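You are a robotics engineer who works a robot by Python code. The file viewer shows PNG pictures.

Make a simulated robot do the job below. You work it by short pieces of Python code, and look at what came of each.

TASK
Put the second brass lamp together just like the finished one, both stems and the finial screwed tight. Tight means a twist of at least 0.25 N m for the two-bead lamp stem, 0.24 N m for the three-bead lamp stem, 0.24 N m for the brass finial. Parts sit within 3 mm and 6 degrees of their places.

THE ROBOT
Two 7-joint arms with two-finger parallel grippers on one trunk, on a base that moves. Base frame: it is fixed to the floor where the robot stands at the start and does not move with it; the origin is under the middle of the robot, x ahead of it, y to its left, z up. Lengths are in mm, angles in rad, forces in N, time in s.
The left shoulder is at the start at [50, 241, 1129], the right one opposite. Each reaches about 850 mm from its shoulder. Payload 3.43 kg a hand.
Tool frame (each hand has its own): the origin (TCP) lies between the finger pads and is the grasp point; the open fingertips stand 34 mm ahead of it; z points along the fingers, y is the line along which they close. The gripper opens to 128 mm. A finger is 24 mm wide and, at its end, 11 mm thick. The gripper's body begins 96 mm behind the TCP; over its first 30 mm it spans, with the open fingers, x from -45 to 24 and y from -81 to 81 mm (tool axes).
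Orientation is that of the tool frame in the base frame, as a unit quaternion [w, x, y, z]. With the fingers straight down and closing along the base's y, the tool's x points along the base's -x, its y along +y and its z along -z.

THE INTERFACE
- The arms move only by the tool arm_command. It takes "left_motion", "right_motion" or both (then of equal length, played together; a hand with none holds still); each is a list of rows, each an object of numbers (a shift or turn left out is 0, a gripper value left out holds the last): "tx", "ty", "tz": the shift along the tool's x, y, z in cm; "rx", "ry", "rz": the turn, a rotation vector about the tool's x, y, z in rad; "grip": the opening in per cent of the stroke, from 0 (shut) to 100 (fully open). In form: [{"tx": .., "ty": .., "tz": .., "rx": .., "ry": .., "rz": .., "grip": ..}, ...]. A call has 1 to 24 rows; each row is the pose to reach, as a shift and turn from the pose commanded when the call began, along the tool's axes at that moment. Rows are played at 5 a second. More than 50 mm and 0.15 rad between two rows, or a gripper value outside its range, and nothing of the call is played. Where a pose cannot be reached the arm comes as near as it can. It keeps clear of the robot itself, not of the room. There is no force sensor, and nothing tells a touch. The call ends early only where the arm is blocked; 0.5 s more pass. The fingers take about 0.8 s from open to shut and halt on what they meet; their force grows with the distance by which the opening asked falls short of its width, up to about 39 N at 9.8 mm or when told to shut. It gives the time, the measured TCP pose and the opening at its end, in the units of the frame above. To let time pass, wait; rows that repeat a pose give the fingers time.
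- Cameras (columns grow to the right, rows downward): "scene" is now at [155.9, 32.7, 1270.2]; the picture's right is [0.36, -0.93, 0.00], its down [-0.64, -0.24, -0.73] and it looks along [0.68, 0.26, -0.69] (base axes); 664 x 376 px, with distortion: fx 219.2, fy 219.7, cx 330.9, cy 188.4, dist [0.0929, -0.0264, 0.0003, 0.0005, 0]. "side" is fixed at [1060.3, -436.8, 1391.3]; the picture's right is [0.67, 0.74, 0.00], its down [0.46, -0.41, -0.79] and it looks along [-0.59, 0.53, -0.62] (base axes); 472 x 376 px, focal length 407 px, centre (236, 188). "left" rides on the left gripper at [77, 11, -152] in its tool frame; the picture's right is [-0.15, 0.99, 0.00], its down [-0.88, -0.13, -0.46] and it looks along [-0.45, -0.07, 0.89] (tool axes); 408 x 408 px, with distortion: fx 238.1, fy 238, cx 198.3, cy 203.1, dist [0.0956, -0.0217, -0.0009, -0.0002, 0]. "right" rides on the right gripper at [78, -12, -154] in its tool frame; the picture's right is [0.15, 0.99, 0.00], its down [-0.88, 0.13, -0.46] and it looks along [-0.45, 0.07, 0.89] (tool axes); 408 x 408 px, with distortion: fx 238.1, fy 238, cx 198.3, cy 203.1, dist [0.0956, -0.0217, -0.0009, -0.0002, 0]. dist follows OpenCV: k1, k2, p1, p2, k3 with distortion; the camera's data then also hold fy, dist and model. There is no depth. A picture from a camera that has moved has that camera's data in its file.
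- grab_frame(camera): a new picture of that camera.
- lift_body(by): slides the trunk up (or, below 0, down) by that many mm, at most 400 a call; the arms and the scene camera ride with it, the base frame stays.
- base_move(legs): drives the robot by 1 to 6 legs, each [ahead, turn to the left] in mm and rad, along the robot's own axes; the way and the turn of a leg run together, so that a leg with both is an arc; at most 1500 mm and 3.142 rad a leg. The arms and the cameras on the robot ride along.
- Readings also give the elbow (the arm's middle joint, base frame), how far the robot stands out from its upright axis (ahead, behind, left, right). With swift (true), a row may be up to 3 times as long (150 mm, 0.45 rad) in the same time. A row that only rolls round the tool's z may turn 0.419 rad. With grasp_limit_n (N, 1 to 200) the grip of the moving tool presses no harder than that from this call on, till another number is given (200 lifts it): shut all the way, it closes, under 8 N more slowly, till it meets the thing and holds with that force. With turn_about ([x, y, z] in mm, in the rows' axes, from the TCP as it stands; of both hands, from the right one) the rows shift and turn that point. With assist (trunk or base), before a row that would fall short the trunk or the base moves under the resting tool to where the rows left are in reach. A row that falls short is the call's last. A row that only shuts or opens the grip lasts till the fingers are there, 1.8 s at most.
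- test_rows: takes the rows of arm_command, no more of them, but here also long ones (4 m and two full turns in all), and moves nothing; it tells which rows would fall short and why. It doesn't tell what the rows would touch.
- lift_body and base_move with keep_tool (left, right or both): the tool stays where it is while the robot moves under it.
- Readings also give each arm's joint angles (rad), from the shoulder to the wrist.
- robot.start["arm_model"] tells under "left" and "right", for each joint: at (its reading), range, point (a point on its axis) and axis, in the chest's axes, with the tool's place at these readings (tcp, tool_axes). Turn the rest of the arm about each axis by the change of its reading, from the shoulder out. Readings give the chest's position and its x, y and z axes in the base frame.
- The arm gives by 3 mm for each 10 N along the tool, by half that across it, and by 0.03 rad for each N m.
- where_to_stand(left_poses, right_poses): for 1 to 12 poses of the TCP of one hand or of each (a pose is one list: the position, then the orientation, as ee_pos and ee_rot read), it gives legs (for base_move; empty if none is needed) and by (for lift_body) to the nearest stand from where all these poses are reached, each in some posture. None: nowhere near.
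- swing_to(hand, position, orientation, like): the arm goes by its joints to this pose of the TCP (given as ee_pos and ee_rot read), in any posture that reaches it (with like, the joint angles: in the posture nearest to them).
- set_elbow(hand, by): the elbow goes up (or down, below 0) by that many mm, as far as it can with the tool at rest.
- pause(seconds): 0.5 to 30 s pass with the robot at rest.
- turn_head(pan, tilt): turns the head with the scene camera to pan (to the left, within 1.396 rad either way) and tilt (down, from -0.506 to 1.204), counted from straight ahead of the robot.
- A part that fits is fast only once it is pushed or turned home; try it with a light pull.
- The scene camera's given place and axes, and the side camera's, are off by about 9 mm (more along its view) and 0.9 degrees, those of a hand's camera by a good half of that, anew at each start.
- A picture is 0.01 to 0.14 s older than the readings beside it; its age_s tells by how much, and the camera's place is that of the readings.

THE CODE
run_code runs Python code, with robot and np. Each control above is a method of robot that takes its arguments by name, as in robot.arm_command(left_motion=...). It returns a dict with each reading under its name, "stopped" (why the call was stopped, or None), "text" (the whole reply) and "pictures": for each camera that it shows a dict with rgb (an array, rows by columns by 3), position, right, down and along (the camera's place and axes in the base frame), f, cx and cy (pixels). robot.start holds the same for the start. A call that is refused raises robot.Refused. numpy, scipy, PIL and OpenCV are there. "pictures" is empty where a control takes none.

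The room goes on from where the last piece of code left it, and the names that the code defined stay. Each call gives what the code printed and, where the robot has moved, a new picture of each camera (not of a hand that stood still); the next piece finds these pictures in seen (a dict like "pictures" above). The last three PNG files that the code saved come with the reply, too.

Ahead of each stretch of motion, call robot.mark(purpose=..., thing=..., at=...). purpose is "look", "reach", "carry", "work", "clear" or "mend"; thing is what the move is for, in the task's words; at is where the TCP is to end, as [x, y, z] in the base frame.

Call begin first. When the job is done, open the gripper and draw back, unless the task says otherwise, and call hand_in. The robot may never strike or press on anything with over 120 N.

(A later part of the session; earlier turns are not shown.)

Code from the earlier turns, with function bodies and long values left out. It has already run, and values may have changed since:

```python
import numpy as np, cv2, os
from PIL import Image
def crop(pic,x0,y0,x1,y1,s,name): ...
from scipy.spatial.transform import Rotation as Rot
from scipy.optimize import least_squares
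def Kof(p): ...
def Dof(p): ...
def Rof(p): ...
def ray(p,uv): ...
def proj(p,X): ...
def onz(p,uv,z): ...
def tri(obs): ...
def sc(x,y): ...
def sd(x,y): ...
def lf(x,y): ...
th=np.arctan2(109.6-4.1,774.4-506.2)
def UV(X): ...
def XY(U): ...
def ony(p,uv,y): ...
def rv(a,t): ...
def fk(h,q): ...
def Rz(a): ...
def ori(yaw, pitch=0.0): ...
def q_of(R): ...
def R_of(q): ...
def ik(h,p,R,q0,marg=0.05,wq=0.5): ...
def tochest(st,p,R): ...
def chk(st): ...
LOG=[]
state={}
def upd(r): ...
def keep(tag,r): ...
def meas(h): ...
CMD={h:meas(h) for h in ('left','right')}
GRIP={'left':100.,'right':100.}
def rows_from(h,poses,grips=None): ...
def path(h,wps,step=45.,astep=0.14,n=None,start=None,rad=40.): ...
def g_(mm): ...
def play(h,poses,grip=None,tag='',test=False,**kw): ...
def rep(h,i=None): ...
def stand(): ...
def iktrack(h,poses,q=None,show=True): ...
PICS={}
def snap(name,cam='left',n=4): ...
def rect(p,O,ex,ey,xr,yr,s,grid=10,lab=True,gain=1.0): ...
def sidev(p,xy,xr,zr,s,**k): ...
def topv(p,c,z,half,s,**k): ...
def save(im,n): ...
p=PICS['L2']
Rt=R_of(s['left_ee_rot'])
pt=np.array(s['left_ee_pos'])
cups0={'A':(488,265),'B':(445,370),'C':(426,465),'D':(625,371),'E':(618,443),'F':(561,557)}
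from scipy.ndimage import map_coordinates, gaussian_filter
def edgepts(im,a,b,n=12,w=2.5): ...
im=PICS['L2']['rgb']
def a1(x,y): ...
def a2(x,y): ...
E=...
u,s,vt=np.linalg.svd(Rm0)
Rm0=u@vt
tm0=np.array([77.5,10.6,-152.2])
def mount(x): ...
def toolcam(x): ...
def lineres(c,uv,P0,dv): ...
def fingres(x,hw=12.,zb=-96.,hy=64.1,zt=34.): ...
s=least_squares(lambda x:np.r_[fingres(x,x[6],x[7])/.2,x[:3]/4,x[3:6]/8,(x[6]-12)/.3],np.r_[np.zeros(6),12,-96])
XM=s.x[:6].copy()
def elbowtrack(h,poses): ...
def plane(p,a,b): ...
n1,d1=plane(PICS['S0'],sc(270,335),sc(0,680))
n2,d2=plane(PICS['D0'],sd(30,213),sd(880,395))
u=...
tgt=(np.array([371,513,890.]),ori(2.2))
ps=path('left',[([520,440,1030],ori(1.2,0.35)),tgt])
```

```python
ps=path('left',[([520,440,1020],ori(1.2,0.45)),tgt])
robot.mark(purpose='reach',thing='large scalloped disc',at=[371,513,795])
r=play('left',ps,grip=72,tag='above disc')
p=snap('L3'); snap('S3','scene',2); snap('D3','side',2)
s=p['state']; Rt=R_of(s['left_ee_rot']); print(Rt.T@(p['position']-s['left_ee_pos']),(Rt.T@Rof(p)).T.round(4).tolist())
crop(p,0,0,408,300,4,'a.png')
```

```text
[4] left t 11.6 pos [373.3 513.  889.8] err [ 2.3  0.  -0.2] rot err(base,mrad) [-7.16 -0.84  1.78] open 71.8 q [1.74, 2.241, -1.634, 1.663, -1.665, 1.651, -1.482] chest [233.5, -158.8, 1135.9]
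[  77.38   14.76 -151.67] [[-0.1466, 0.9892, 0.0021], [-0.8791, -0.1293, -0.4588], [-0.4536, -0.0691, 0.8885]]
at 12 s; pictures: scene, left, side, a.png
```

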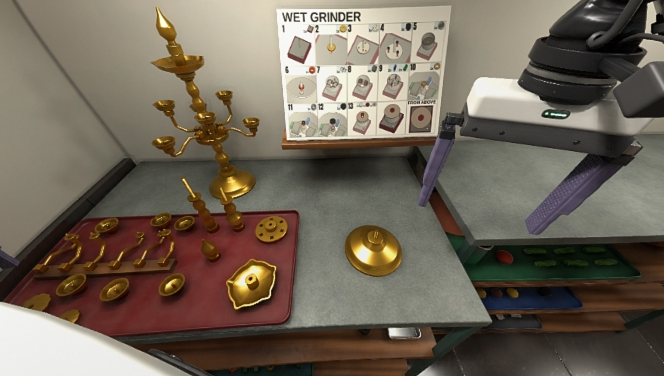

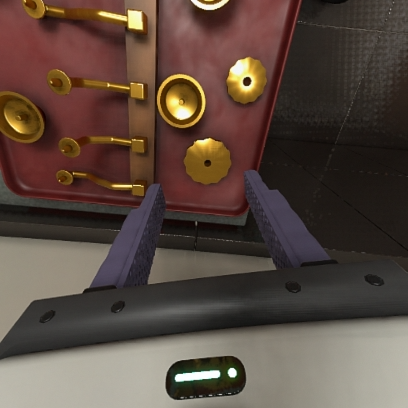

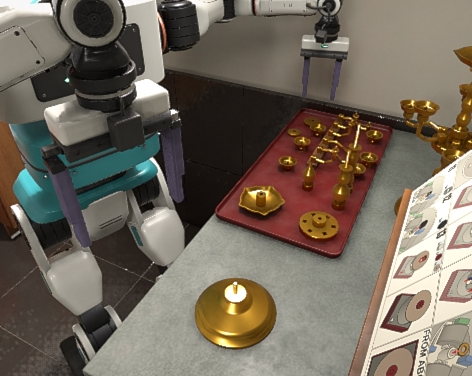

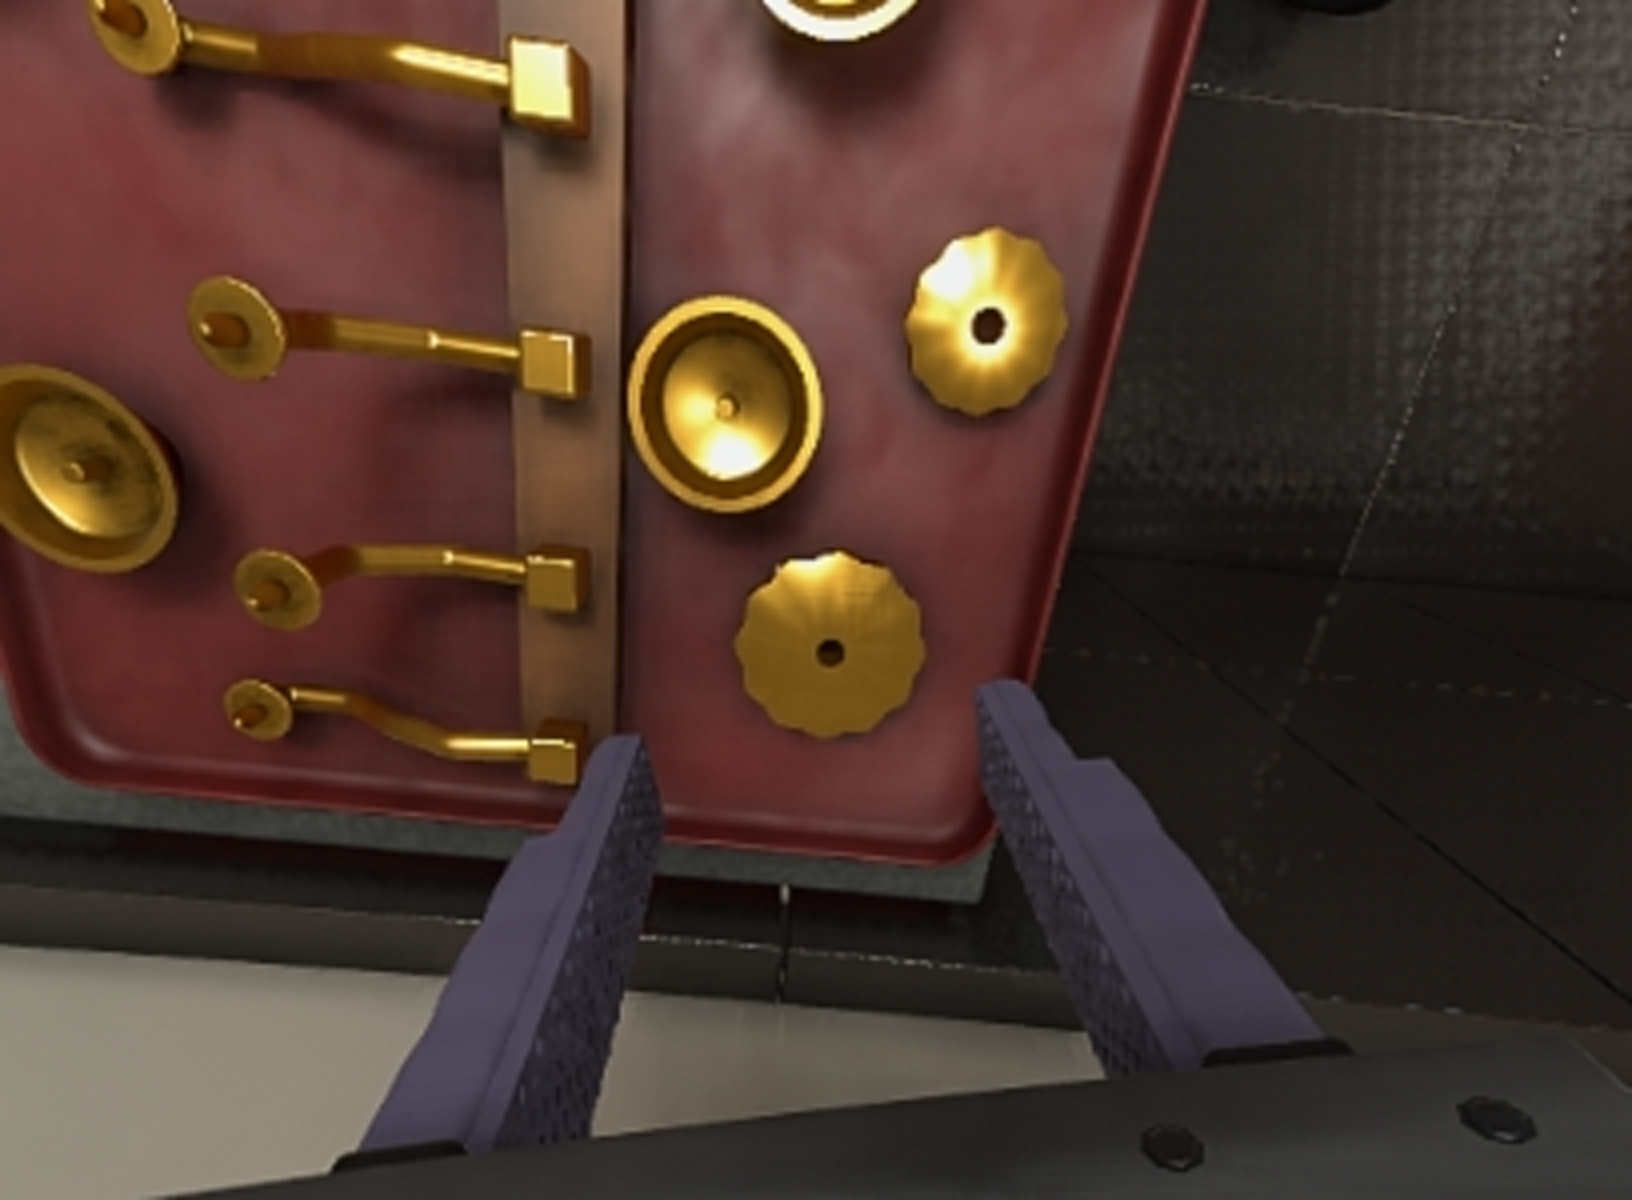

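```python
r=robot.grab_frame(camera='left'); print(r['text']); print(r.keys())
print(r['pictures']['left']['position'], seen['left']['position'], PICS['L3']['position'])
r=robot.test_rows(left_motion=[{'tz':0.1}]); print(r['text'],r.keys())
print(LOG[-1][1])
print(open('now.json').read()[:3000])
```

```text
taken
dict_keys(['stopped', 'text', 'taken', 'pictures'])
[ 406.9  442.9 1042. ] [ 406.9  442.9 1042. ] [ 406.9  442.9 1042. ]
every row is in reach dict_keys(['stopped', 'text', 'every row is in reach', 'pictures'])
{'stopped': None, 'time_s': 11.6, 'left_ee_pos': [373.3, 513.0, 889.8], 'left_ee_rot': [0.003, 0.892, -0.453, 0.002], 'left_opening': 71.8, 'left_joint angles': [1.74, 2.241, -1.634, 1.663, -1.665, 1.651, -1.482], 'left_elbow': [126.9, 341.5, 1104.9], 'right_ee_pos': [660.8, -264.0, 1057.7], 'right_ee_rot': [0.0, 0.018, 1.0, 0.0], 'right_opening': 128.2, 'right_joint angles': [1.744, 0.44, -1.286, 1.67, -1.368, 1.908, -1.854], 'right_elbow': [552.7, -527.1, 1192.8], "left joints allow a turn about the tool's z of": [1.396, -4.538], 'trunk travel left (down, up)': [-300.0, 101.0], 'robot x, y, heading': [235.4, -156.8, -0.035], 'stands out': [476.0, 280.0, 735.0, 421.0], 'chest position': [233.5, -158.8, 1135.9], 'chest axes': [[0.9994, -0.0345, 0.0], [0.0345, 0.9994, 0.0], [0.0, 0.0, 1.0]], 'head pan, tilt': [0.365, 0.756]}
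{"scene": "pics/031_scene", "right": "pics/031_right", "left": "pics/031_left", "side": "pics/031_side"}
at 12 s; pictures: scene, side
```

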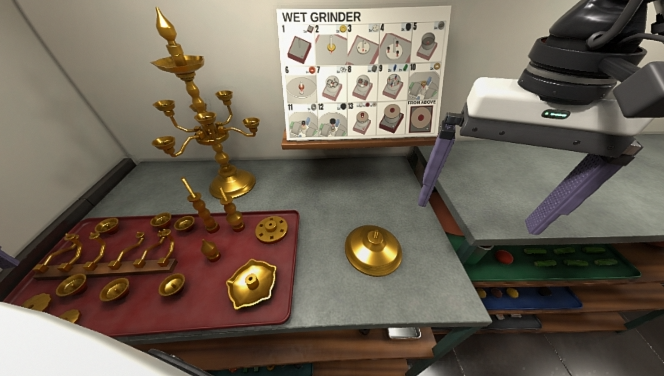

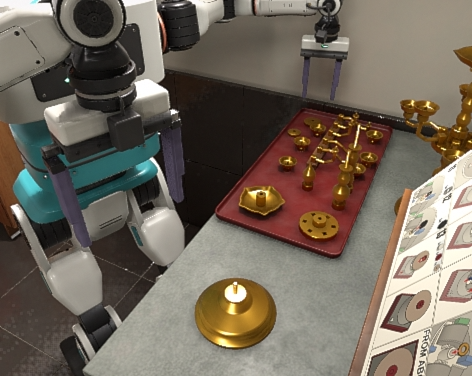

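```python
r=upd(robot.pause(seconds=0.5)); keep('pause',r); rep('left')
p=snap('L3b'); s=p['state']; Rt=R_of(s['left_ee_rot']); print(p['position'],Rt.T@(p['position']-s['left_ee_pos']),(Rt.T@Rof(p)).T.round(4).tolist())
print(np.abs(PICS['L3b']['rgb'].astype(int)-PICS['L3']['rgb']).mean())
for n in ('L0','L1','L2','L3','L3b'):
    p=PICS[n]; s=p['state']; Rt=R_of(s['left_ee_rot']); 
    c=s['chest position']; A=np.array(s['chest axes']).T
    pf,Rf,_=fk('left',s['left_joint angles']); pf=A@pf+c; Rf=A@Rf
    Rc=Rof(p)@Rm0.T; pc=p['position']-Rc@tm0
    print(n,'cam-tcp',pc-s['left_ee_pos'],1000*Rot.from_matrix(Rc@Rt.T).as_rotvec(),' fk-tcp',pf-s['left_ee_pos'],1000*Rot.from_matrix(Rf@Rt.T).as_rotvec())
```

```text
[None] left t 12.1 pos [373.4 513.  889.9] err [ 2.4  0.  -0.1] rot err(base,mrad) [-1.78  0.91  0.87] open 71.8 q [1.738, 2.241, -1.632, 1.665, -1.665, 1.651, -1.482] chest [233.5, -158.8, 1135.9]
[ 407.1  442.7 1042. ] [  76.8    14.46 -152.  ] [[-0.1469, 0.9892, 0.0011], [-0.881, -0.1303, -0.4548], [-0.4497, -0.0678, 0.8906]]
1.490416346277073
L0 cam-tcp [-1.06 -0.19 -0.34] [0.15 0.55 0.43]  fk-tcp [-0.37  0.13 -0.18] [-0.4  -0.2  -0.33]
L1 cam-tcp [ 0.08 -1.63 -0.16] [-0.4   2.15 -1.18]  fk-tcp [ 0.46 -0.76  1.76] [-1.66 -0.98 -0.33]
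L2 cam-tcp [-1.51  0.76 -0.62] [-0.24  0.42  1.09]  fk-tcp [-0.1  -0.48 -0.56] [ 0.44 -0.67  1.36]
L3 cam-tcp [-3.32 -1.86 -0.32] [ 3.24 -0.63 -0.18]  fk-tcp [-0.91 -0.44  0.74] [ 3.13 -0.16  1.67]
L3b cam-tcp [-3.21 -1.87 -0.34] [-1.21 -1.92 -0.49]  fk-tcp [-0.84 -0.56  1.2 ] [-0.77 -1.61  0.8 ]
at 12 s; pictures: scene, side
```

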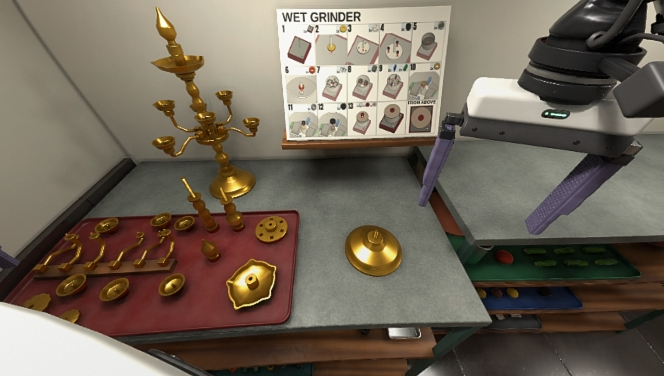

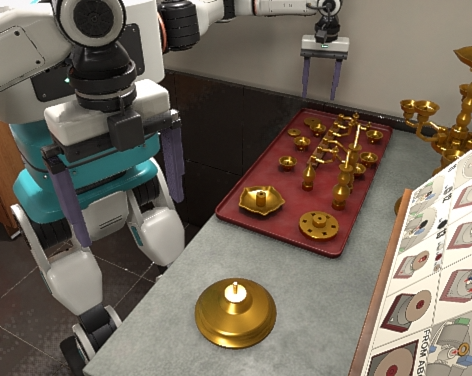

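```python
def fixed(p,x=None,src='cam',h='left'):
    x=XM if x is None else x
    t,Rm=mount(x); Rc=Rof(p)@Rm0.T; pc=p['position']-Rc@tm0
    s=p['state']
    if src=='tcp':
        Rt=R_of(s[h+'_ee_rot']); Rc=Rc@Rot.from_rotvec(0.5*Rot.from_matrix(Rc.T@Rt).as_rotvec()).as_matrix(); pc=np.array(s[h+'_ee_pos'],float)
    R=Rc@Rm; q=dict(p); q.update(position=pc+Rc@t,right=R[:,0],down=R[:,1],along=R[:,2],tcp=pc,Rt=Rc); return q
def overlay(p,polys,box,s,name=None,gain=1.0):
    x0,y0,x1,y1=box; im=cv2.resize(np.ascontiguousarray(p['rgb'][y0:y1,x0:x1]),None,fx=s,fy=s,interpolation=cv2.INTER_CUBIC)
    if gain!=1: im=(255*(im/255.)**(1/gain)).astype(np.uint8)
    for k,P_ in enumerate(polys):
        P_=np.array(P_,float); uv=proj(p,P_) if P_.shape[-1]==3 else P_
        uv=((uv.reshape(-1,2)-[x0,y0]+.5)*s-.5)
        if P_.shape[-1]==2 or len(uv)==1:
            for u in uv: cv2.circle(im,(int(round(u[0]*16)),int(round(u[1]*16))),20,(255,0,255),-1,cv2.LINE_AA,4)
        else: cv2.polylines(im,[np.round(uv*16).astype(np.int32)],False,(0,255,255),1,cv2.LINE_AA,4)
    if name: save(im,name)
    return im
def pad(y,hw=11.4): return np.array([[hw,y,-60],[hw,y,0],[hw,y,34],[-hw,y,34],[-hw,y,0],[-hw,y,-60]])
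c=toolcam(XM); c['rgb']=PICS['L3b']['rgb']
overlay(c,[pad(35.9),pad(-35.9)],(110,160,310,290),7,'a.png',1.5)
def l3(x,y): return np.array([(x+.5)/4-.5,(y+.5)/4-.5])
obs={'disc small':(lf(925,20),l3(989,325)),'blk3':(lf(934,281),l3(542,80)),'blk4':(lf(1041,220),l3(548,363)),'blk5':(lf(1155,155),l3(552,584)),'cupC':(lf(1031,126),l3(726,404)),'end4':(lf(1108,328),l3(237,328))}
for src in ('cam','tcp'):
  for x in (np.zeros(6),XM):
    print(src,x)
    for k,(a,b) in obs.items(): print('  ',k,*tri([(fixed(PICS['L0'],x,src),a),(fixed(PICS['L3b'],x,src),b)]))
for n in ('R0','R1'):
    p=PICS[n]; s=p['state']; Rt=R_of(s['right_ee_rot']); print(n,Rt.T@(p['position']-s['right_ee_pos']))
p=snap('R3','right',1); s=p['state']; Rt=R_of(s['right_ee_rot']); print(Rt.T@(p['position']-s['right_ee_pos']))
```

```text
cam [0. 0. 0. 0. 0. 0.]
   disc small [368.6  420.84 759.2 ] [array([ 1.1, -6.8]), array([-5.7, -4. ])]
   blk3 [483.45 430.67 765.81] [array([-1. , -3.2]), array([-6.1, -1.7])]
   blk4 [463.95 483.61 762.42] [array([-0.9, -3.4]), array([-5.3, -1.1])]
   blk5 [444.72 540.44 751.72] [array([-0.7, -3.9]), array([-4.9, -0.8])]
   cupC [420.23 468.66 771.5 ] [array([ 0.1, -5.3]), array([-6.1, -2.5])]
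   end4 [519.42 506.89 794.23] [array([-1.8, -2.2]), array([-5.6,  0.2])]
cam [ 9.14 -3.03 -8.16 -5.54 -5.84  4.91]
   disc small [369.8  416.75 776.54] [array([ 0.2, -1.3]), array([-1.1, -0.8])]
   blk3 [480.03 424.76 791.81] [array([-0.1, -0.5]), array([-0.9, -0.3])]
   blk4 [461.23 473.5  793.29] [array([-0.1, -0.5]), array([-0.8, -0.2])]
   blk5 [443.09 523.64 789.74] [array([-0.1, -0.7]), array([-0.9, -0.2])]
   cupC [420.36 461.17 796.2 ] [array([ 0.1, -0.9]), array([-1.1, -0.5])]
   end4 [511.19 492.68 828.72] [array([-0.6, -0.8]), array([-2.,  0.])]
tcp [0. 0. 0. 0. 0. 0.]
   disc small [370.13 422.5  755.36] [array([ 1. , -5.8]), array([-4.9, -3.4])]
   blk3 [485.98 432.21 763.87] [array([-0.8, -2.5]), array([-4.7, -1.4])]
   blk4 [466.4  485.57 760.2 ] [array([-0.7, -2.7]), array([-4.2, -0.9])]
   blk5 [447.07 543.09 748.82] [array([-0.5, -3.1]), array([-3.9, -0.7])]
   cupC [422.37 470.8  768.2 ] [array([ 0.1, -4.4]), array([-5. , -2.1])]
   end4 [521.7  508.34 793.88] [array([-1.3, -1.6]), array([-4.1,  0.1])]
tcp [ 9.14 -3.03 -8.16 -5.54 -5.84  4.91]
   disc small [371.31 418.44 772.55] [array([ 0.1, -0.4]), array([-0.4, -0.3])]
   blk3 [482.6  426.33 789.71] [array([0.1, 0.3]), array([0.5, 0.2])]
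   blk4 [463.72 475.53 790.84] [array([0.1, 0.3]), array([0.4, 0.1])]
   blk5 [445.49 526.48 786.45] [array([0. , 0.1]), array([0.1, 0. ])]
   cupC [422.51 463.38 792.67] [array([ 0., -0.]), array([-0., -0.])]
   end4 [513.53 494.17 828.23] [array([-0.1, -0.1]), array([-0.4,  0. ])]
R0 [  78.1  -12.  -153.2]
R1 [  76.6   -12.36 -153.4 ]
[  76.6   -12.36 -153.3 ]
at 12 s; pictures: a.png
```

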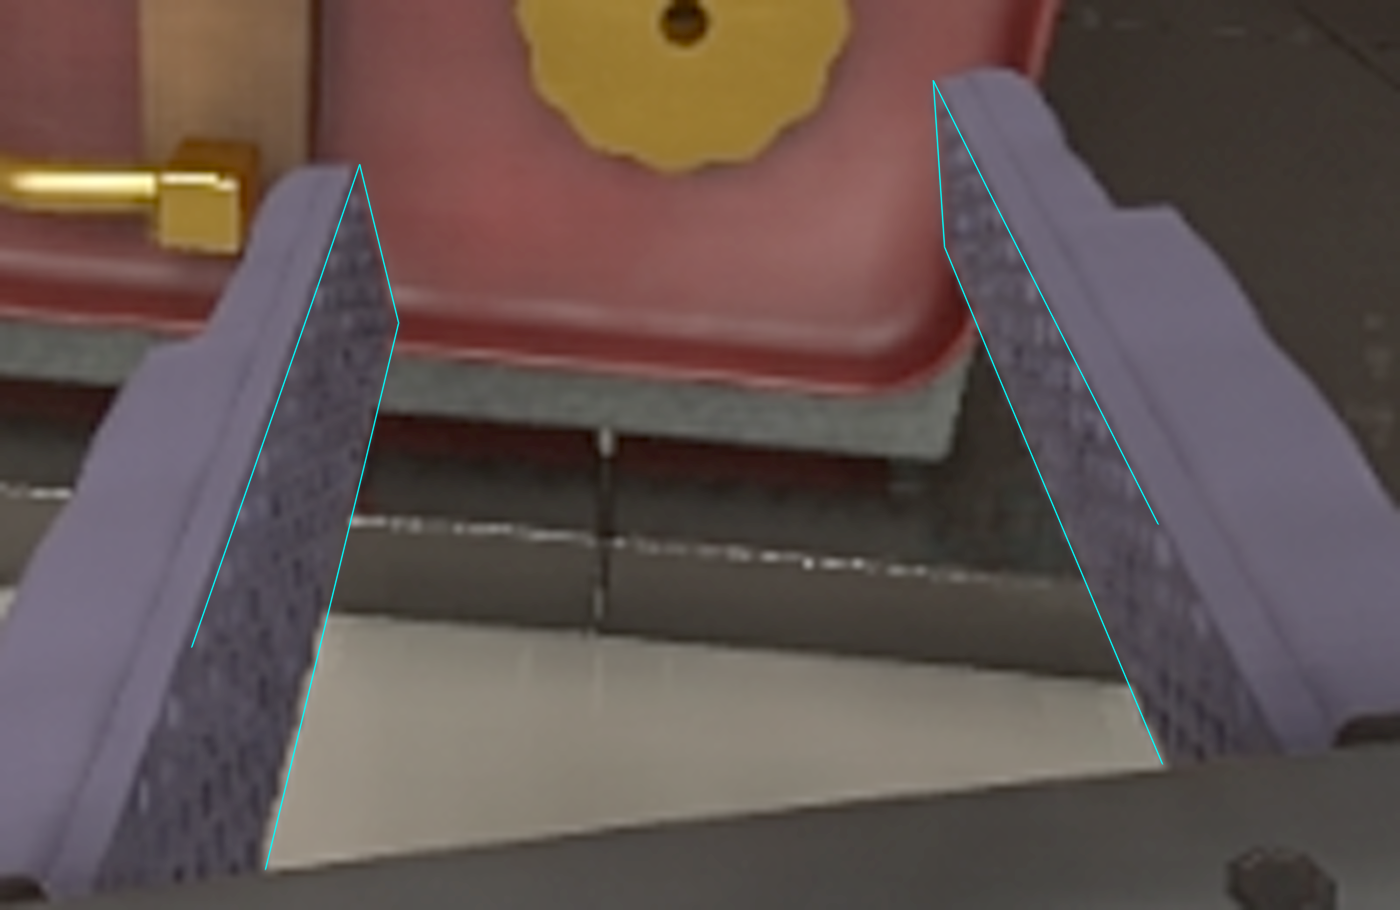

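```python
def toolpose(p,h='left'):
    s=p['state']; Rc=Rof(p)@Rm0.T; Rt=R_of(s[h+'_ee_rot'])
    Rf=np.array(s['chest axes']).T@fk(h,s[h+'_joint angles'])[1]; u,_,vt=np.linalg.svd(Rf); Rf=u@vt
    return np.array(s[h+'_ee_pos'],float),Rot.from_matrix([Rc,Rt,Rf]).mean().as_matrix()
def F(n,x=None):
    p=PICS[n]; pc,Rc=toolpose(p)
    if 'adj' in p: pc=pc+p['adj'][:3]; Rc=Rot.from_rotvec(p['adj'][3:]/1000).as_matrix()@Rc
    t,Rm=mount(XM if x is None else x); R=Rc@Rm; q=dict(p); q.update(position=pc+Rc@t,right=R[:,0],down=R[:,1],along=R[:,2],tcp=pc,Rt=Rc); return q
def hp(im,a=1.0,b=8):
    g=np.log(im.astype(np.float32).sum(2)+10); return gaussian_filter(g,a)-gaussian_filter(g,b)
def shift(pa,pb,c,z,half=25,s=1.5,a=1.,b=6,m=8):
    A=hp(topv(pa,c,z,half+m,s,grid=0),a,b); B=hp(topv(pb,c,z,half+m,s,grid=0),a,b); k=int(m*s)
    M=cv2.matchTemplate(B,A[k:-k,k:-k],cv2.TM_CCOEFF_NORMED); i,j=np.unravel_index(M.argmax(),M.shape)
    if min(i,j)==0 or max(i,j)==M.shape[0]-1: return np.array([np.nan]*2),0
    di=.5*(M[i-1,j]-M[i+1,j])/(M[i-1,j]-2*M[i,j]+M[i+1,j]); dj=.5*(M[i,j-1]-M[i,j+1])/(M[i,j-1]-2*M[i,j]+M[i,j+1])
    return np.array([(j+dj-k)/s,-(i+di-k)/s]),M.max()
def tex(na,nb,c,z,**k):
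    pa,pb=F(na),F(nb); d,sc_=shift(pa,pb,c,z,**k)
    if sc_==0: return None
    return tri([(pa,proj(pa,[*c,z])),(pb,proj(pb,[c[0]+d[0],c[1]+d[1],z]))]),round(float(sc_),2)
for c in [(700,0),(640,-10),(660,20),(620,-50)]: print('table',c,tex('L0','L1',c,757,half=18))
for c in [(400,400),(430,415),(395,470),(500,455),(480,500),(410,520)]: print('tray',c,tex('L0','L3b',c,761,half=12,a=2,b=10))
save([topv(F('L0'),(450,470),761,130,3,grid=20,gain=1.4),topv(F('L3b'),(450,470),761,130,3,grid=20,gain=1.4)],'a.png')
save([topv(F('L3b'),(368,513),770,40,8),topv(F('L3b'),(371,418),770,40,8)],'b.png')
```

```text
table (700, 0) ((array([698.24,   4.8 , 762.2 ]), [array([1.1, 0.4]), array([-1.3, -0.7])]), 0.13)
table (640, -10) ((array([640.13, -10.58, 756.42]), [array([-0.1, -0. ]), array([0.2, 0.1])]), 0.15)
table (660, 20) ((array([663.92,  23.07, 754.82]), [array([2.3, 0.8]), array([-2.8, -1.6])]), 0.18)
table (620, -50) ((array([619.94, -50.13, 756.99]), [array([-0.1, -0. ]), array([0.1, 0. ])]), 0.85)
tray (400, 400) ((array([400.18, 402.82, 752.41]), [array([-0. ,  0.6]), array([0.6, 0.4])]), 0.95)
tray (430, 415) None
tray (395, 470) None
tray (500, 455) ((array([498.73, 451.16, 769.61]), [array([0., 0.]), array([0.1, 0. ])]), 0.61)
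tray (480, 500) None
tray (410, 520) ((array([409.08, 510.44, 777.21]), [array([ 0.3, -1.4]), array([-1.3, -0.7])]), 0.87)
at 12 s; pictures: a.png, b.png
```

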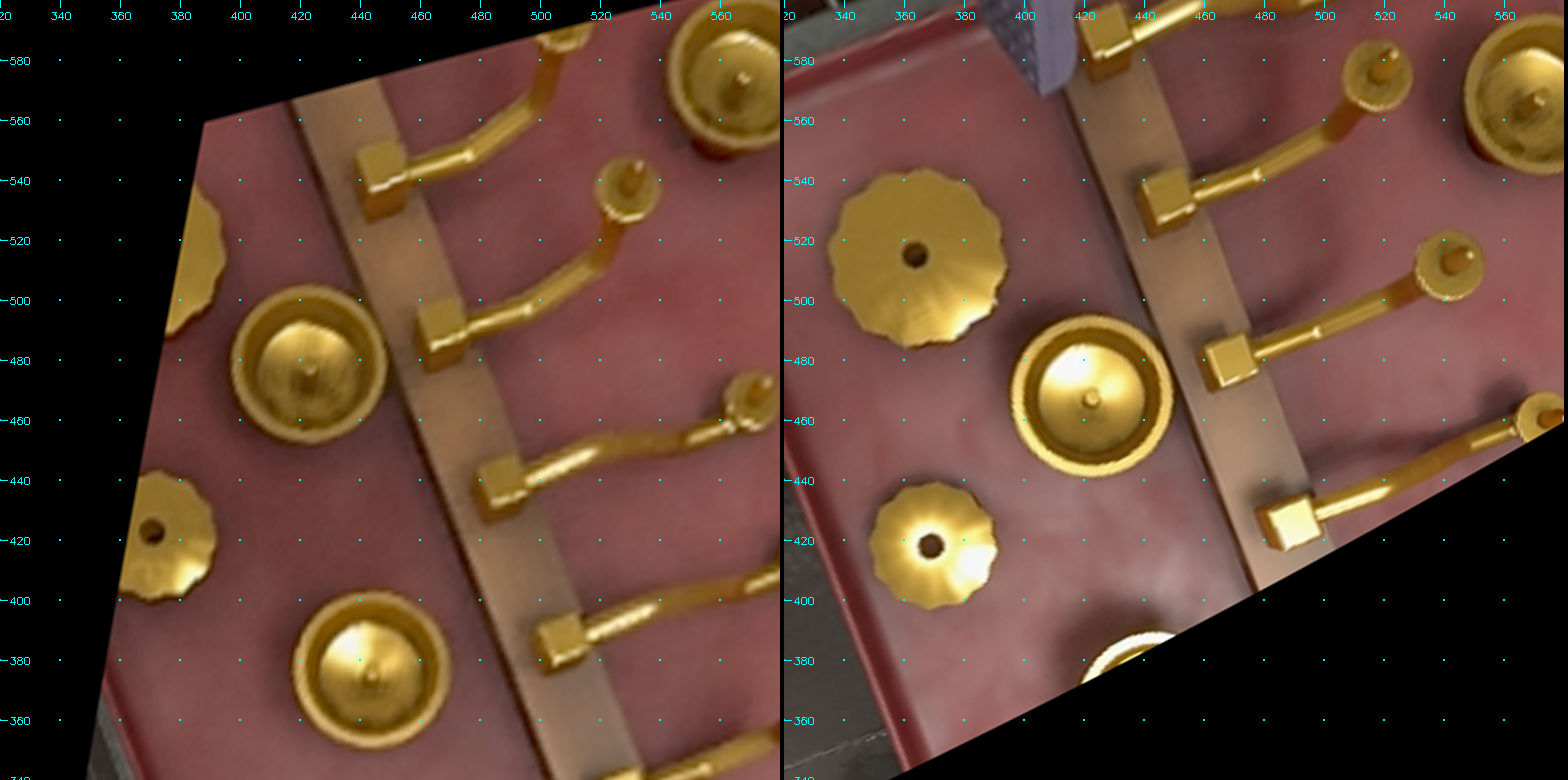

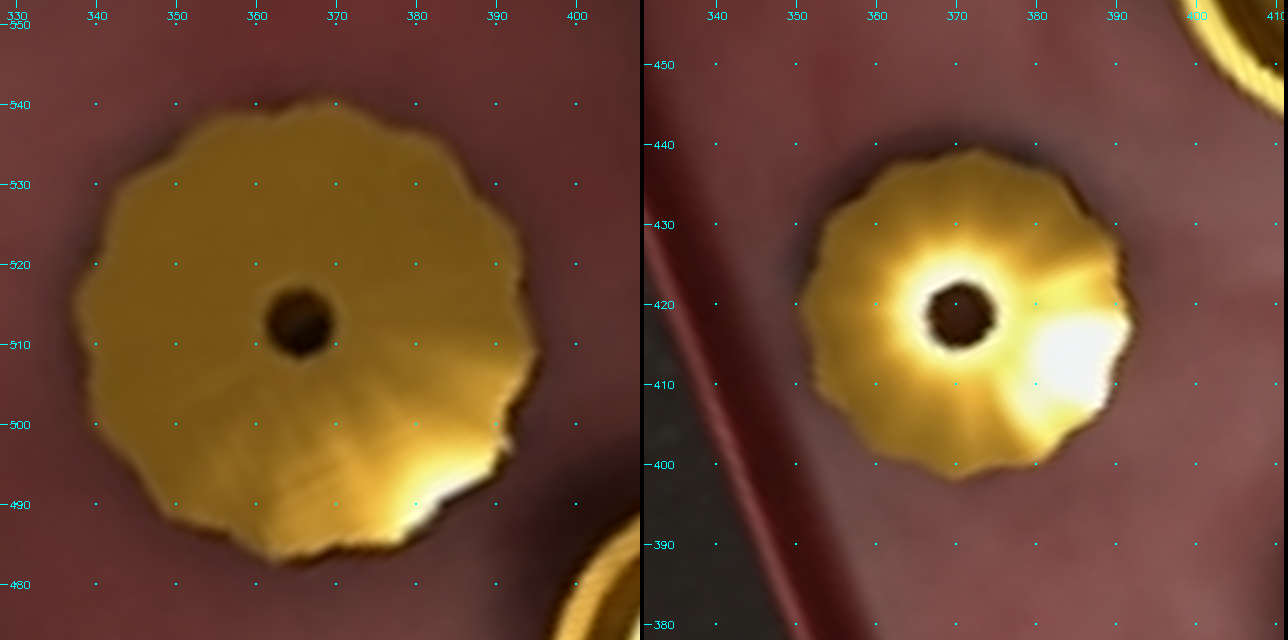

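```python
def sync(h='left'): CMD[h]=(meas(h)[0],CMD[h][1])
sync()
ps=path('left',[([366.3,511.7,800],ori(2.26))],step=35)
r=play('left',ps,tag='at disc')
p=snap('L4')
save([topv(F('L3b'),(368,513),772,45,7),topv(F('L4'),(368,513),772,45,7)],'a.png')
crop(p,0,0,408,300,3,'b.png')
```

```text
[6] left t 13.4 pos [365.6 509.8 799.5] err [-0.7 -1.9 -0.5] rot err(base,mrad) [ 2.56  5.43 -2.78] open 71.8 q [1.799, 2.257, -1.915, 1.632, -1.731, 1.421, -1.436] chest [233.6, -158.7, 1135.1]
at 13 s; pictures: scene, left, side, a.png, b.png
```

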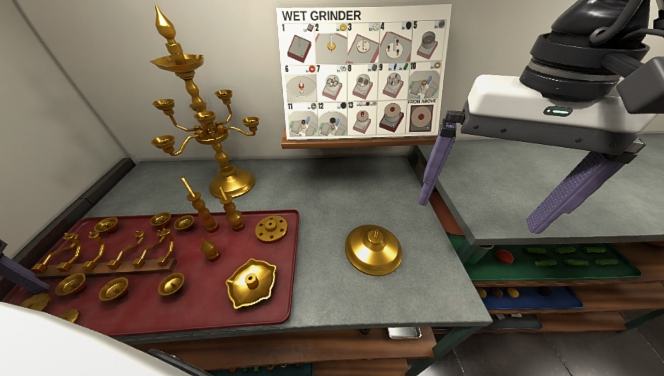

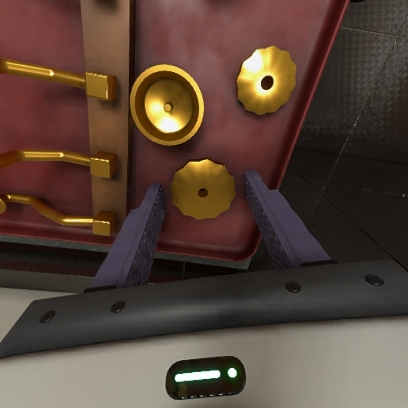

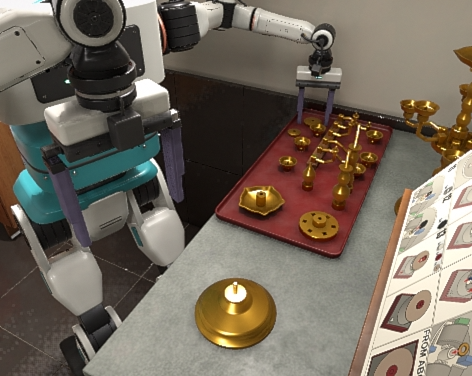

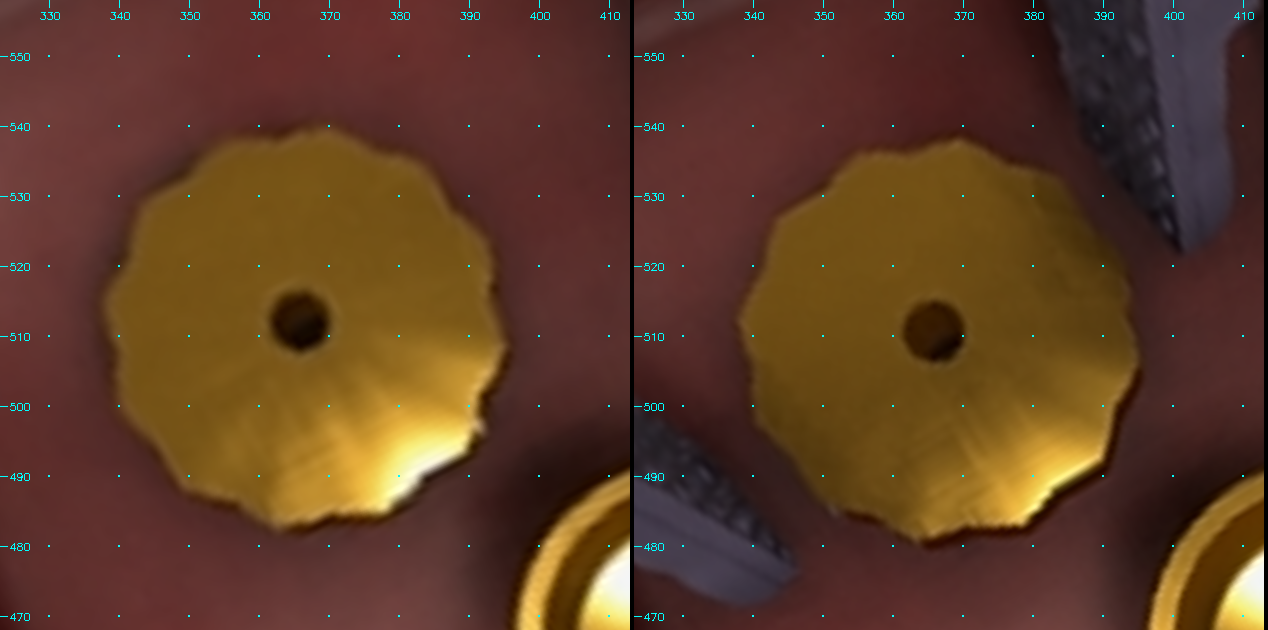

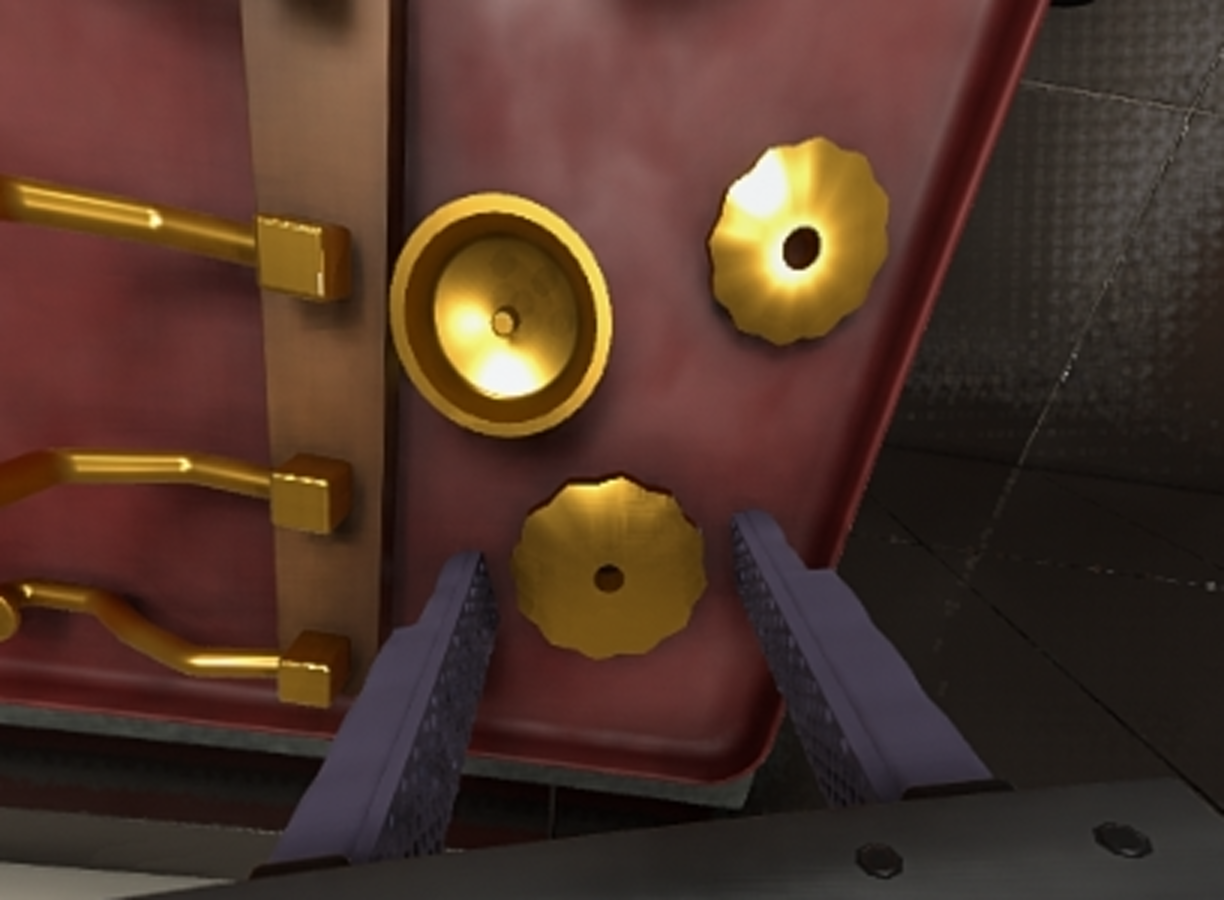

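```python
def shifted(d,h='left',R=None): return (CMD[h][0]+np.array(d,float),CMD[h][1] if R is None else R)
a=shifted([0.4,0.7,-3])
r=play('left',[a,a,a,a,a,a],grip=[66,40,0,0,0,0],tag='grip disc',grasp_limit_n=20)
p=snap('L5')
def toolv(n,z,half,s,c=(0,0),**k):
    # view on the tool-frame plane z; picture up = tool -x, right = tool -y (as seen from above)
    p=toolcam(XM); p['rgb']=PICS[n]['rgb']
    return rect(p,[0,0,z],[0,-1,0],[-1,0,0],(-c[1]-half,-c[1]+half),(-c[0]-half,-c[0]+half),s,**k)
save([toolv('L5',25,45,8,gain=1.3)],'a.png')
```

```text
[7] left t 15.6 pos [365.2 512.1 799.4] err [-1.5 -0.3  2.4] rot err(base,mrad) [ 3.51  2.76 -2.78] open 55.0 q [1.801, 2.25, -1.923, 1.621, -1.73, 1.412, -1.438] chest [233.6, -158.7, 1135.1]
at 16 s; pictures: scene, left, side, a.png
```

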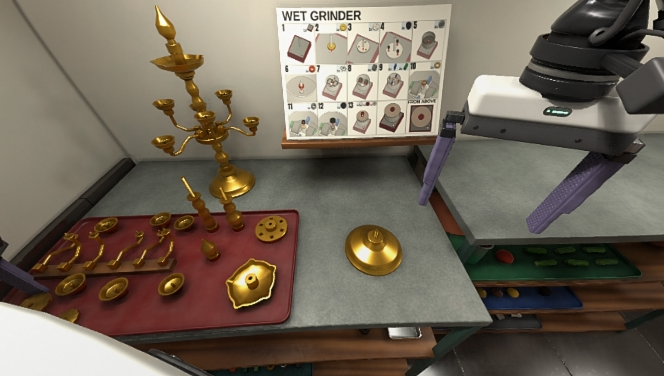

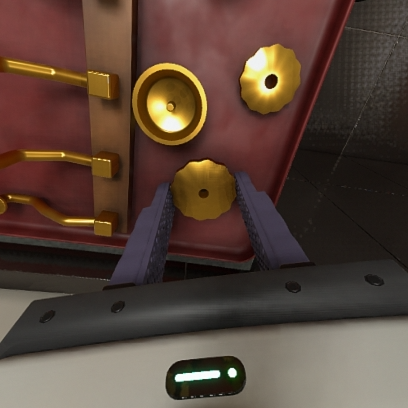

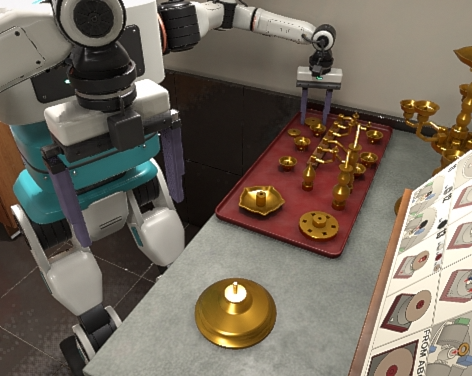

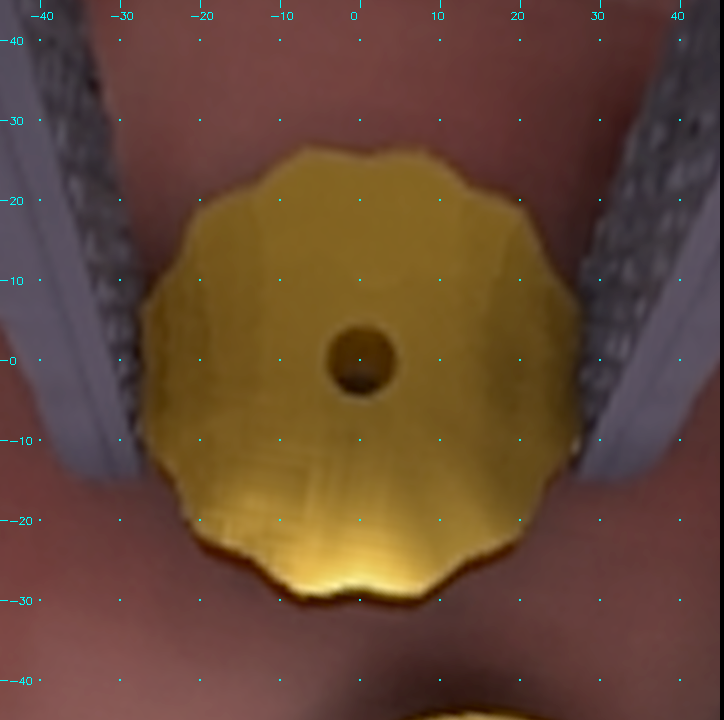

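```python
def l1(x,y): return np.array([30+(x+.5)/5-.5,30+(y+.5)/5-.5])
print('stud top',*tri([(F('L0'),lf(89,814)),(F('L1'),l1(201,568))]))
print('neck',*tri([(F('L0'),lf(112,789)),(F('L1'),l1(238,553))]))
print('hub hole',*tri([(F('L0'),lf(502,677)),(F('L1'),l1(1068,251))]))
def l1b(x,y): return np.array([280+(x+.5)/5-.5,(y+.5)/5-.5])
print('stem2 top',*tri([(F('L0'),lf(647,755)),(F('L1'),l1b(415,185))]))
print('stem2 collar',*tri([(F('L0'),lf(642,706)),(F('L1'),l1b(297,213))]))
def play2(pl,pr,gl=None,gr=None,tag='',test=False,**kw):
    n=max(len(pl),len(pr)); pl=pl+[pl[-1]]*(n-len(pl)); pr=pr+[pr[-1]]*(n-len(pr))
    def gs(h,g):
        if g is None: return None
        if np.ndim(g)==0: return list(GRIP[h]+(g_(g)-GRIP[h])*np.minimum(1,np.arange(1,n+1)/max(1,n*0.7)))
        return [g_(x) for x in g]+[g_(g[-1])]*(n-len(g))
    GL,GR=gs('left',gl),gs('right',gr)
    args=dict(left_motion=rows_from('left',pl,GL),right_motion=rows_from('right',pr,GR))
    if test: r=robot.test_rows(**args); print(n,r['text']); return r
    r=upd(robot.arm_command(**args,**kw)); CMD['left']=pl[-1]; CMD['right']=pr[-1]
    if GL: GRIP['left']=GL[-1]
    if GR: GRIP['right']=GR[-1]
    if r['stopped']: print('STOPPED',r['text'])
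    i=keep(tag,r); rep('left',i); rep('right',i); return r
FT=np.array([727.,-133.])
hd=0.75; dR=np.array([np.cos(hd),np.sin(hd)])
parkR=(np.r_[FT-180*dR,905],ori(hd,1.0))
pr=path('right',[parkR],n=14)
pl=path('left',[(CMD['left'][0]+[0,0,70],CMD['left'][1]),([430,380,960],ori(2.26)),([560,100,975],ori(2.26)),([700,-100,945],ori(2.26))])
elbowtrack('right',pr); elbowtrack('left',pl); play2(pl,pr,test=True)
```

```text
stud top [ 725.91 -135.09  837.01] [array([-0., -0.]), array([0., 0.])]
neck [ 726.8  -135.52  811.84] [array([0.1, 0. ]), array([-0.1, -0. ])]
hub hole [689.42 145.6  793.84] [array([-0.4, -0.2]), array([0.5, 0.3])]
stem2 top [671.23 241.84 920.3 ] [array([-0.1, -0.1]), array([0.2, 0.1])]
stem2 collar [671.03 241.89 876.23] [array([-0.2, -0.1]), array([0.3, 0.1])]
[ 658. -264. 1051.] [ 1.73  0.47 -1.28  1.74 -1.4   1.87 -1.86] 0.0 elbow uv [ 318. -699. 1186.]
[ 653. -263. 1039.] [ 1.7   0.52 -1.27  1.86 -1.46  1.81 -1.87] 0.0 elbow uv [ 307. -710. 1177.]
[ 648. -262. 1027.] [ 1.67  0.57 -1.27  1.97 -1.52  1.74 -1.88] 0.0 elbow uv [ 296. -720. 1168.]
[ 643. -262. 1015.] [ 1.64  0.62 -1.27  2.08 -1.59  1.68 -1.89] 0.0 elbow uv [ 285. -730. 1158.]
[ 638. -261. 1004.] [ 1.6   0.67 -1.27  2.18 -1.67  1.61 -1.91] 0.0 elbow uv [ 272. -739. 1148.]
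[ 633. -260.  992.] [ 1.56  0.72 -1.29  2.27 -1.77  1.55 -1.93] 0.0 elbow uv [ 258. -747. 1137.]
[ 627. -260.  980.] [ 1.51  0.78 -1.3   2.36 -1.87  1.48 -1.95] 0.0 elbow uv [ 242. -755. 1126.]
[ 622. -259.  968.] [ 1.46  0.84 -1.33  2.44 -1.99  1.4  -1.98] 0.0 elbow uv [ 225. -762. 1114.]
[ 617. -258.  957.] [ 1.03  0.77 -0.97  2.46 -2.15  1.55 -2.18] 8.1 elbow uv [ 217. -745. 1026.]
[ 612. -258.  945.] [ 0.47  0.33 -0.43  2.46 -2.45  1.91 -2.73] 19.5 elbow uv [ 211. -620.  880.]
[ 607. -257.  933.] [ 0.32  0.29 -0.32  2.46 -2.47  1.81 -2.95] 28.4 elbow uv [ 179. -594.  857.]
[ 602. -257.  921.] [ 0.24  0.55 -0.37  2.46 -2.35  1.45 -2.95] 33.1 elbow uv [ 122. -650.  879.]
[ 597. -256.  910.] [ 0.16  0.82 -0.48  2.46 -2.34  1.02 -2.95] 32.4 elbow uv [  69. -697.  922.]
[ 595. -256.  905.] [ 0.12  0.89 -0.52  2.46 -2.38  0.88 -2.95] 30.5 elbow uv [  54. -707.  936.]
[367. 512. 823.] [ 1.78  2.26 -1.84  1.64 -1.71  1.47 -1.44] 0.0 elbow uv [ 239.  269. 1092.]
[369. 508. 867.] [ 1.75  2.26 -1.71  1.69 -1.68  1.59 -1.42] 0.0 elbow uv [ 236.  270. 1100.]
[384. 476. 893.] [ 1.74  2.27 -1.63  1.82 -1.66  1.66 -1.3 ] 0.0 elbow uv [ 234.  270. 1104.]
[400. 442. 916.] [ 1.73  2.26 -1.57  1.94 -1.62  1.73 -1.17] 0.0 elbow uv [ 237.  271. 1106.]
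[416. 409. 940.] [ 1.73  2.22 -1.5   2.04 -1.57  1.8  -1.03] 0.0 elbow uv [ 248.  273. 1109.]
[433. 373. 959.] [ 1.74  2.17 -1.44  2.13 -1.51  1.85 -0.88] 0.0 elbow uv [ 264.  276. 1111.]
[452. 333. 963.] [ 1.74  2.1  -1.43  2.23 -1.46  1.85 -0.71] 0.0 elbow uv [ 286.  278. 1115.]
[470. 293. 965.] [ 1.74  2.   -1.43  2.3  -1.42  1.83 -0.53] 0.0 elbow uv [ 316.  278. 1120.]
[489. 253. 967.] [ 1.73  1.87 -1.42  2.36 -1.39  1.82 -0.34] 0.0 elbow uv [ 355.  274. 1126.]
[507. 213. 969.] [ 1.73  1.72 -1.42  2.39 -1.36  1.8  -0.16] 0.0 elbow uv [ 399.  263. 1134.]
[526. 173. 971.] [ 1.73  1.55 -1.42  2.39 -1.34  1.77  0.01] 0.0 elbow uv [ 447.  242. 1142.]
[545. 133. 973.] [ 1.73  1.38 -1.43  2.36 -1.34  1.75  0.16] 0.0 elbow uv [ 492.  213. 1150.]
[565.  94. 974.] [ 1.72  1.2  -1.44  2.31 -1.35  1.73  0.28] 0.0 elbow uv [ 531.  176. 1158.]
[589.  58. 969.] [ 1.71  1.04 -1.47  2.22 -1.38  1.7   0.35] 0.0 elbow uv [ 562.  135. 1161.]
[615.  22. 963.] [ 1.69  0.89 -1.49  2.12 -1.41  1.68  0.39] 0.0 elbow uv [ 584.   94. 1163.]
[640. -14. 958.] [ 1.68  0.74 -1.51  1.99 -1.44  1.67  0.41] 0.0 elbow uv [ 599.   52. 1163.]
[665. -50. 953.] [ 1.67  0.61 -1.52  1.85 -1.46  1.65  0.41] 0.0 elbow uv [ 608.   10. 1162.]
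[690. -86. 947.] [ 1.66  0.47 -1.53  1.69 -1.48  1.64  0.38] 0.0 elbow uv [ 611.  -32. 1161.]
[ 700. -100.  945.] [ 1.66  0.42 -1.54  1.62 -1.49  1.63  0.37] 0.0 elbow uv [ 610.  -49. 1161.]
19 right hand would fall short: row 10, 11, 12, 13, 14, 15, 16, 17, 18, 19 (row 10: joint 4 at its end (1 is at the shoulder); short by 10.0 mm and 0.07 rad; the last pose is in reach with the trunk moved by 50.0 mm; with assist the robot looks for a place from which the rows are in reach)
at 16 s; pictures: scene, side
```

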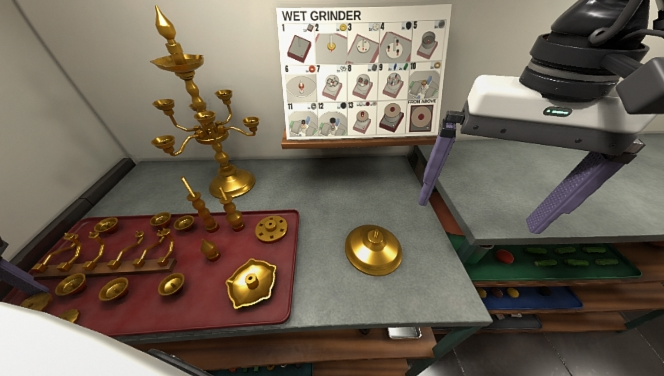

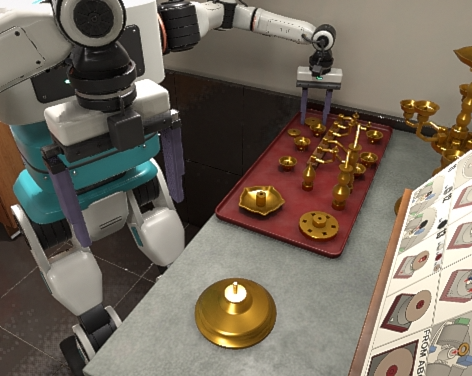

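```python
FT=np.array([726.4,-135.3])
hd=1.25; dR=np.array([np.cos(hd),np.sin(hd)])
parkR=(np.r_[FT-190*dR,900],ori(hd,1.0))
pr=path('right',[parkR],n=14)
pl=path('left',[(CMD['left'][0]+[0,0,70],CMD['left'][1]),([430,380,930],ori(2.26)),([560,100,935],ori(2.26)),([690,-90,920],ori(2.26))])
q=elbowtrack('right',pr); 
print(ik('right',*tochest(stand(),np.r_[FT-30*dR,815],ori(hd,1.0)),q))
play2(pl,pr,test=True)
```

```text
[ 661. -266. 1050.] [ 1.72  0.48 -1.27  1.73 -1.4   1.87 -1.9 ] 0.0 elbow uv [ 316. -701. 1184.]
[ 661. -270. 1038.] [ 1.68  0.55 -1.26  1.83 -1.45  1.79 -1.97] 0.0 elbow uv [ 301. -716. 1171.]
[ 662. -274. 1026.] [ 1.64  0.62 -1.24  1.92 -1.51  1.71 -2.06] 0.0 elbow uv [ 284. -730. 1158.]
[ 662. -278. 1014.] [ 1.58  0.7  -1.23  2.01 -1.56  1.63 -2.16] 0.0 elbow uv [ 265. -743. 1145.]
[ 663. -282. 1002.] [ 1.52  0.78 -1.22  2.08 -1.6   1.53 -2.27] 0.0 elbow uv [ 243. -755. 1131.]
[ 663. -286.  990.] [ 1.46  0.86 -1.21  2.13 -1.64  1.42 -2.39] 0.0 elbow uv [ 219. -764. 1118.]
[ 664. -290.  978.] [ 1.39  0.94 -1.2   2.18 -1.67  1.3  -2.53] 0.0 elbow uv [ 194. -772. 1107.]
[ 664. -294.  966.] [ 1.32  1.02 -1.2   2.2  -1.68  1.17 -2.68] 0.0 elbow uv [ 169. -777. 1098.]
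[ 665. -298.  953.] [ 1.24  1.09 -1.2   2.21 -1.67  1.04 -2.86] 0.0 elbow uv [ 145. -780. 1091.]
[ 665. -302.  941.] [ 1.9   1.13 -2.03  2.22 -1.57  0.6  -2.95] 7.4 elbow uv [ 134. -781. 1175.]
[ 665. -306.  929.] [ 2.21  1.01 -2.52  2.25 -1.64  0.25 -2.95] 19.0 elbow uv [ 143. -769. 1226.]
[ 666. -310.  917.] [ 2.12  1.05 -2.52  2.24 -1.82  0.15 -2.95] 28.9 elbow uv [ 140. -775. 1207.]
[ 666. -314.  905.] [ 2.02  1.08 -2.52  2.2  -2.    0.03 -2.95] 37.9 elbow uv [ 139. -779. 1189.]
[ 666. -316.  900.] [ 1.94  1.06 -2.52  2.02 -2.81 -0.31 -2.2 ] 25.9 elbow uv [ 148. -779. 1179.]
(array([ 1.56,  0.58, -2.19,  1.72, -2.72, -0.09, -2.17]), np.float64(0.0012641242992459916))
18 right hand would fall short: row 11, 12, 13, 14, 15, 16, 17, 18 (row 11: joint 7 at its end (1 is at the shoulder); short by 15.0 mm and 0.14 rad; another posture of the arm reaches the last pose; with assist the robot looks for a place from which the rows are in reach)
at 16 s; pictures: scene, side
```

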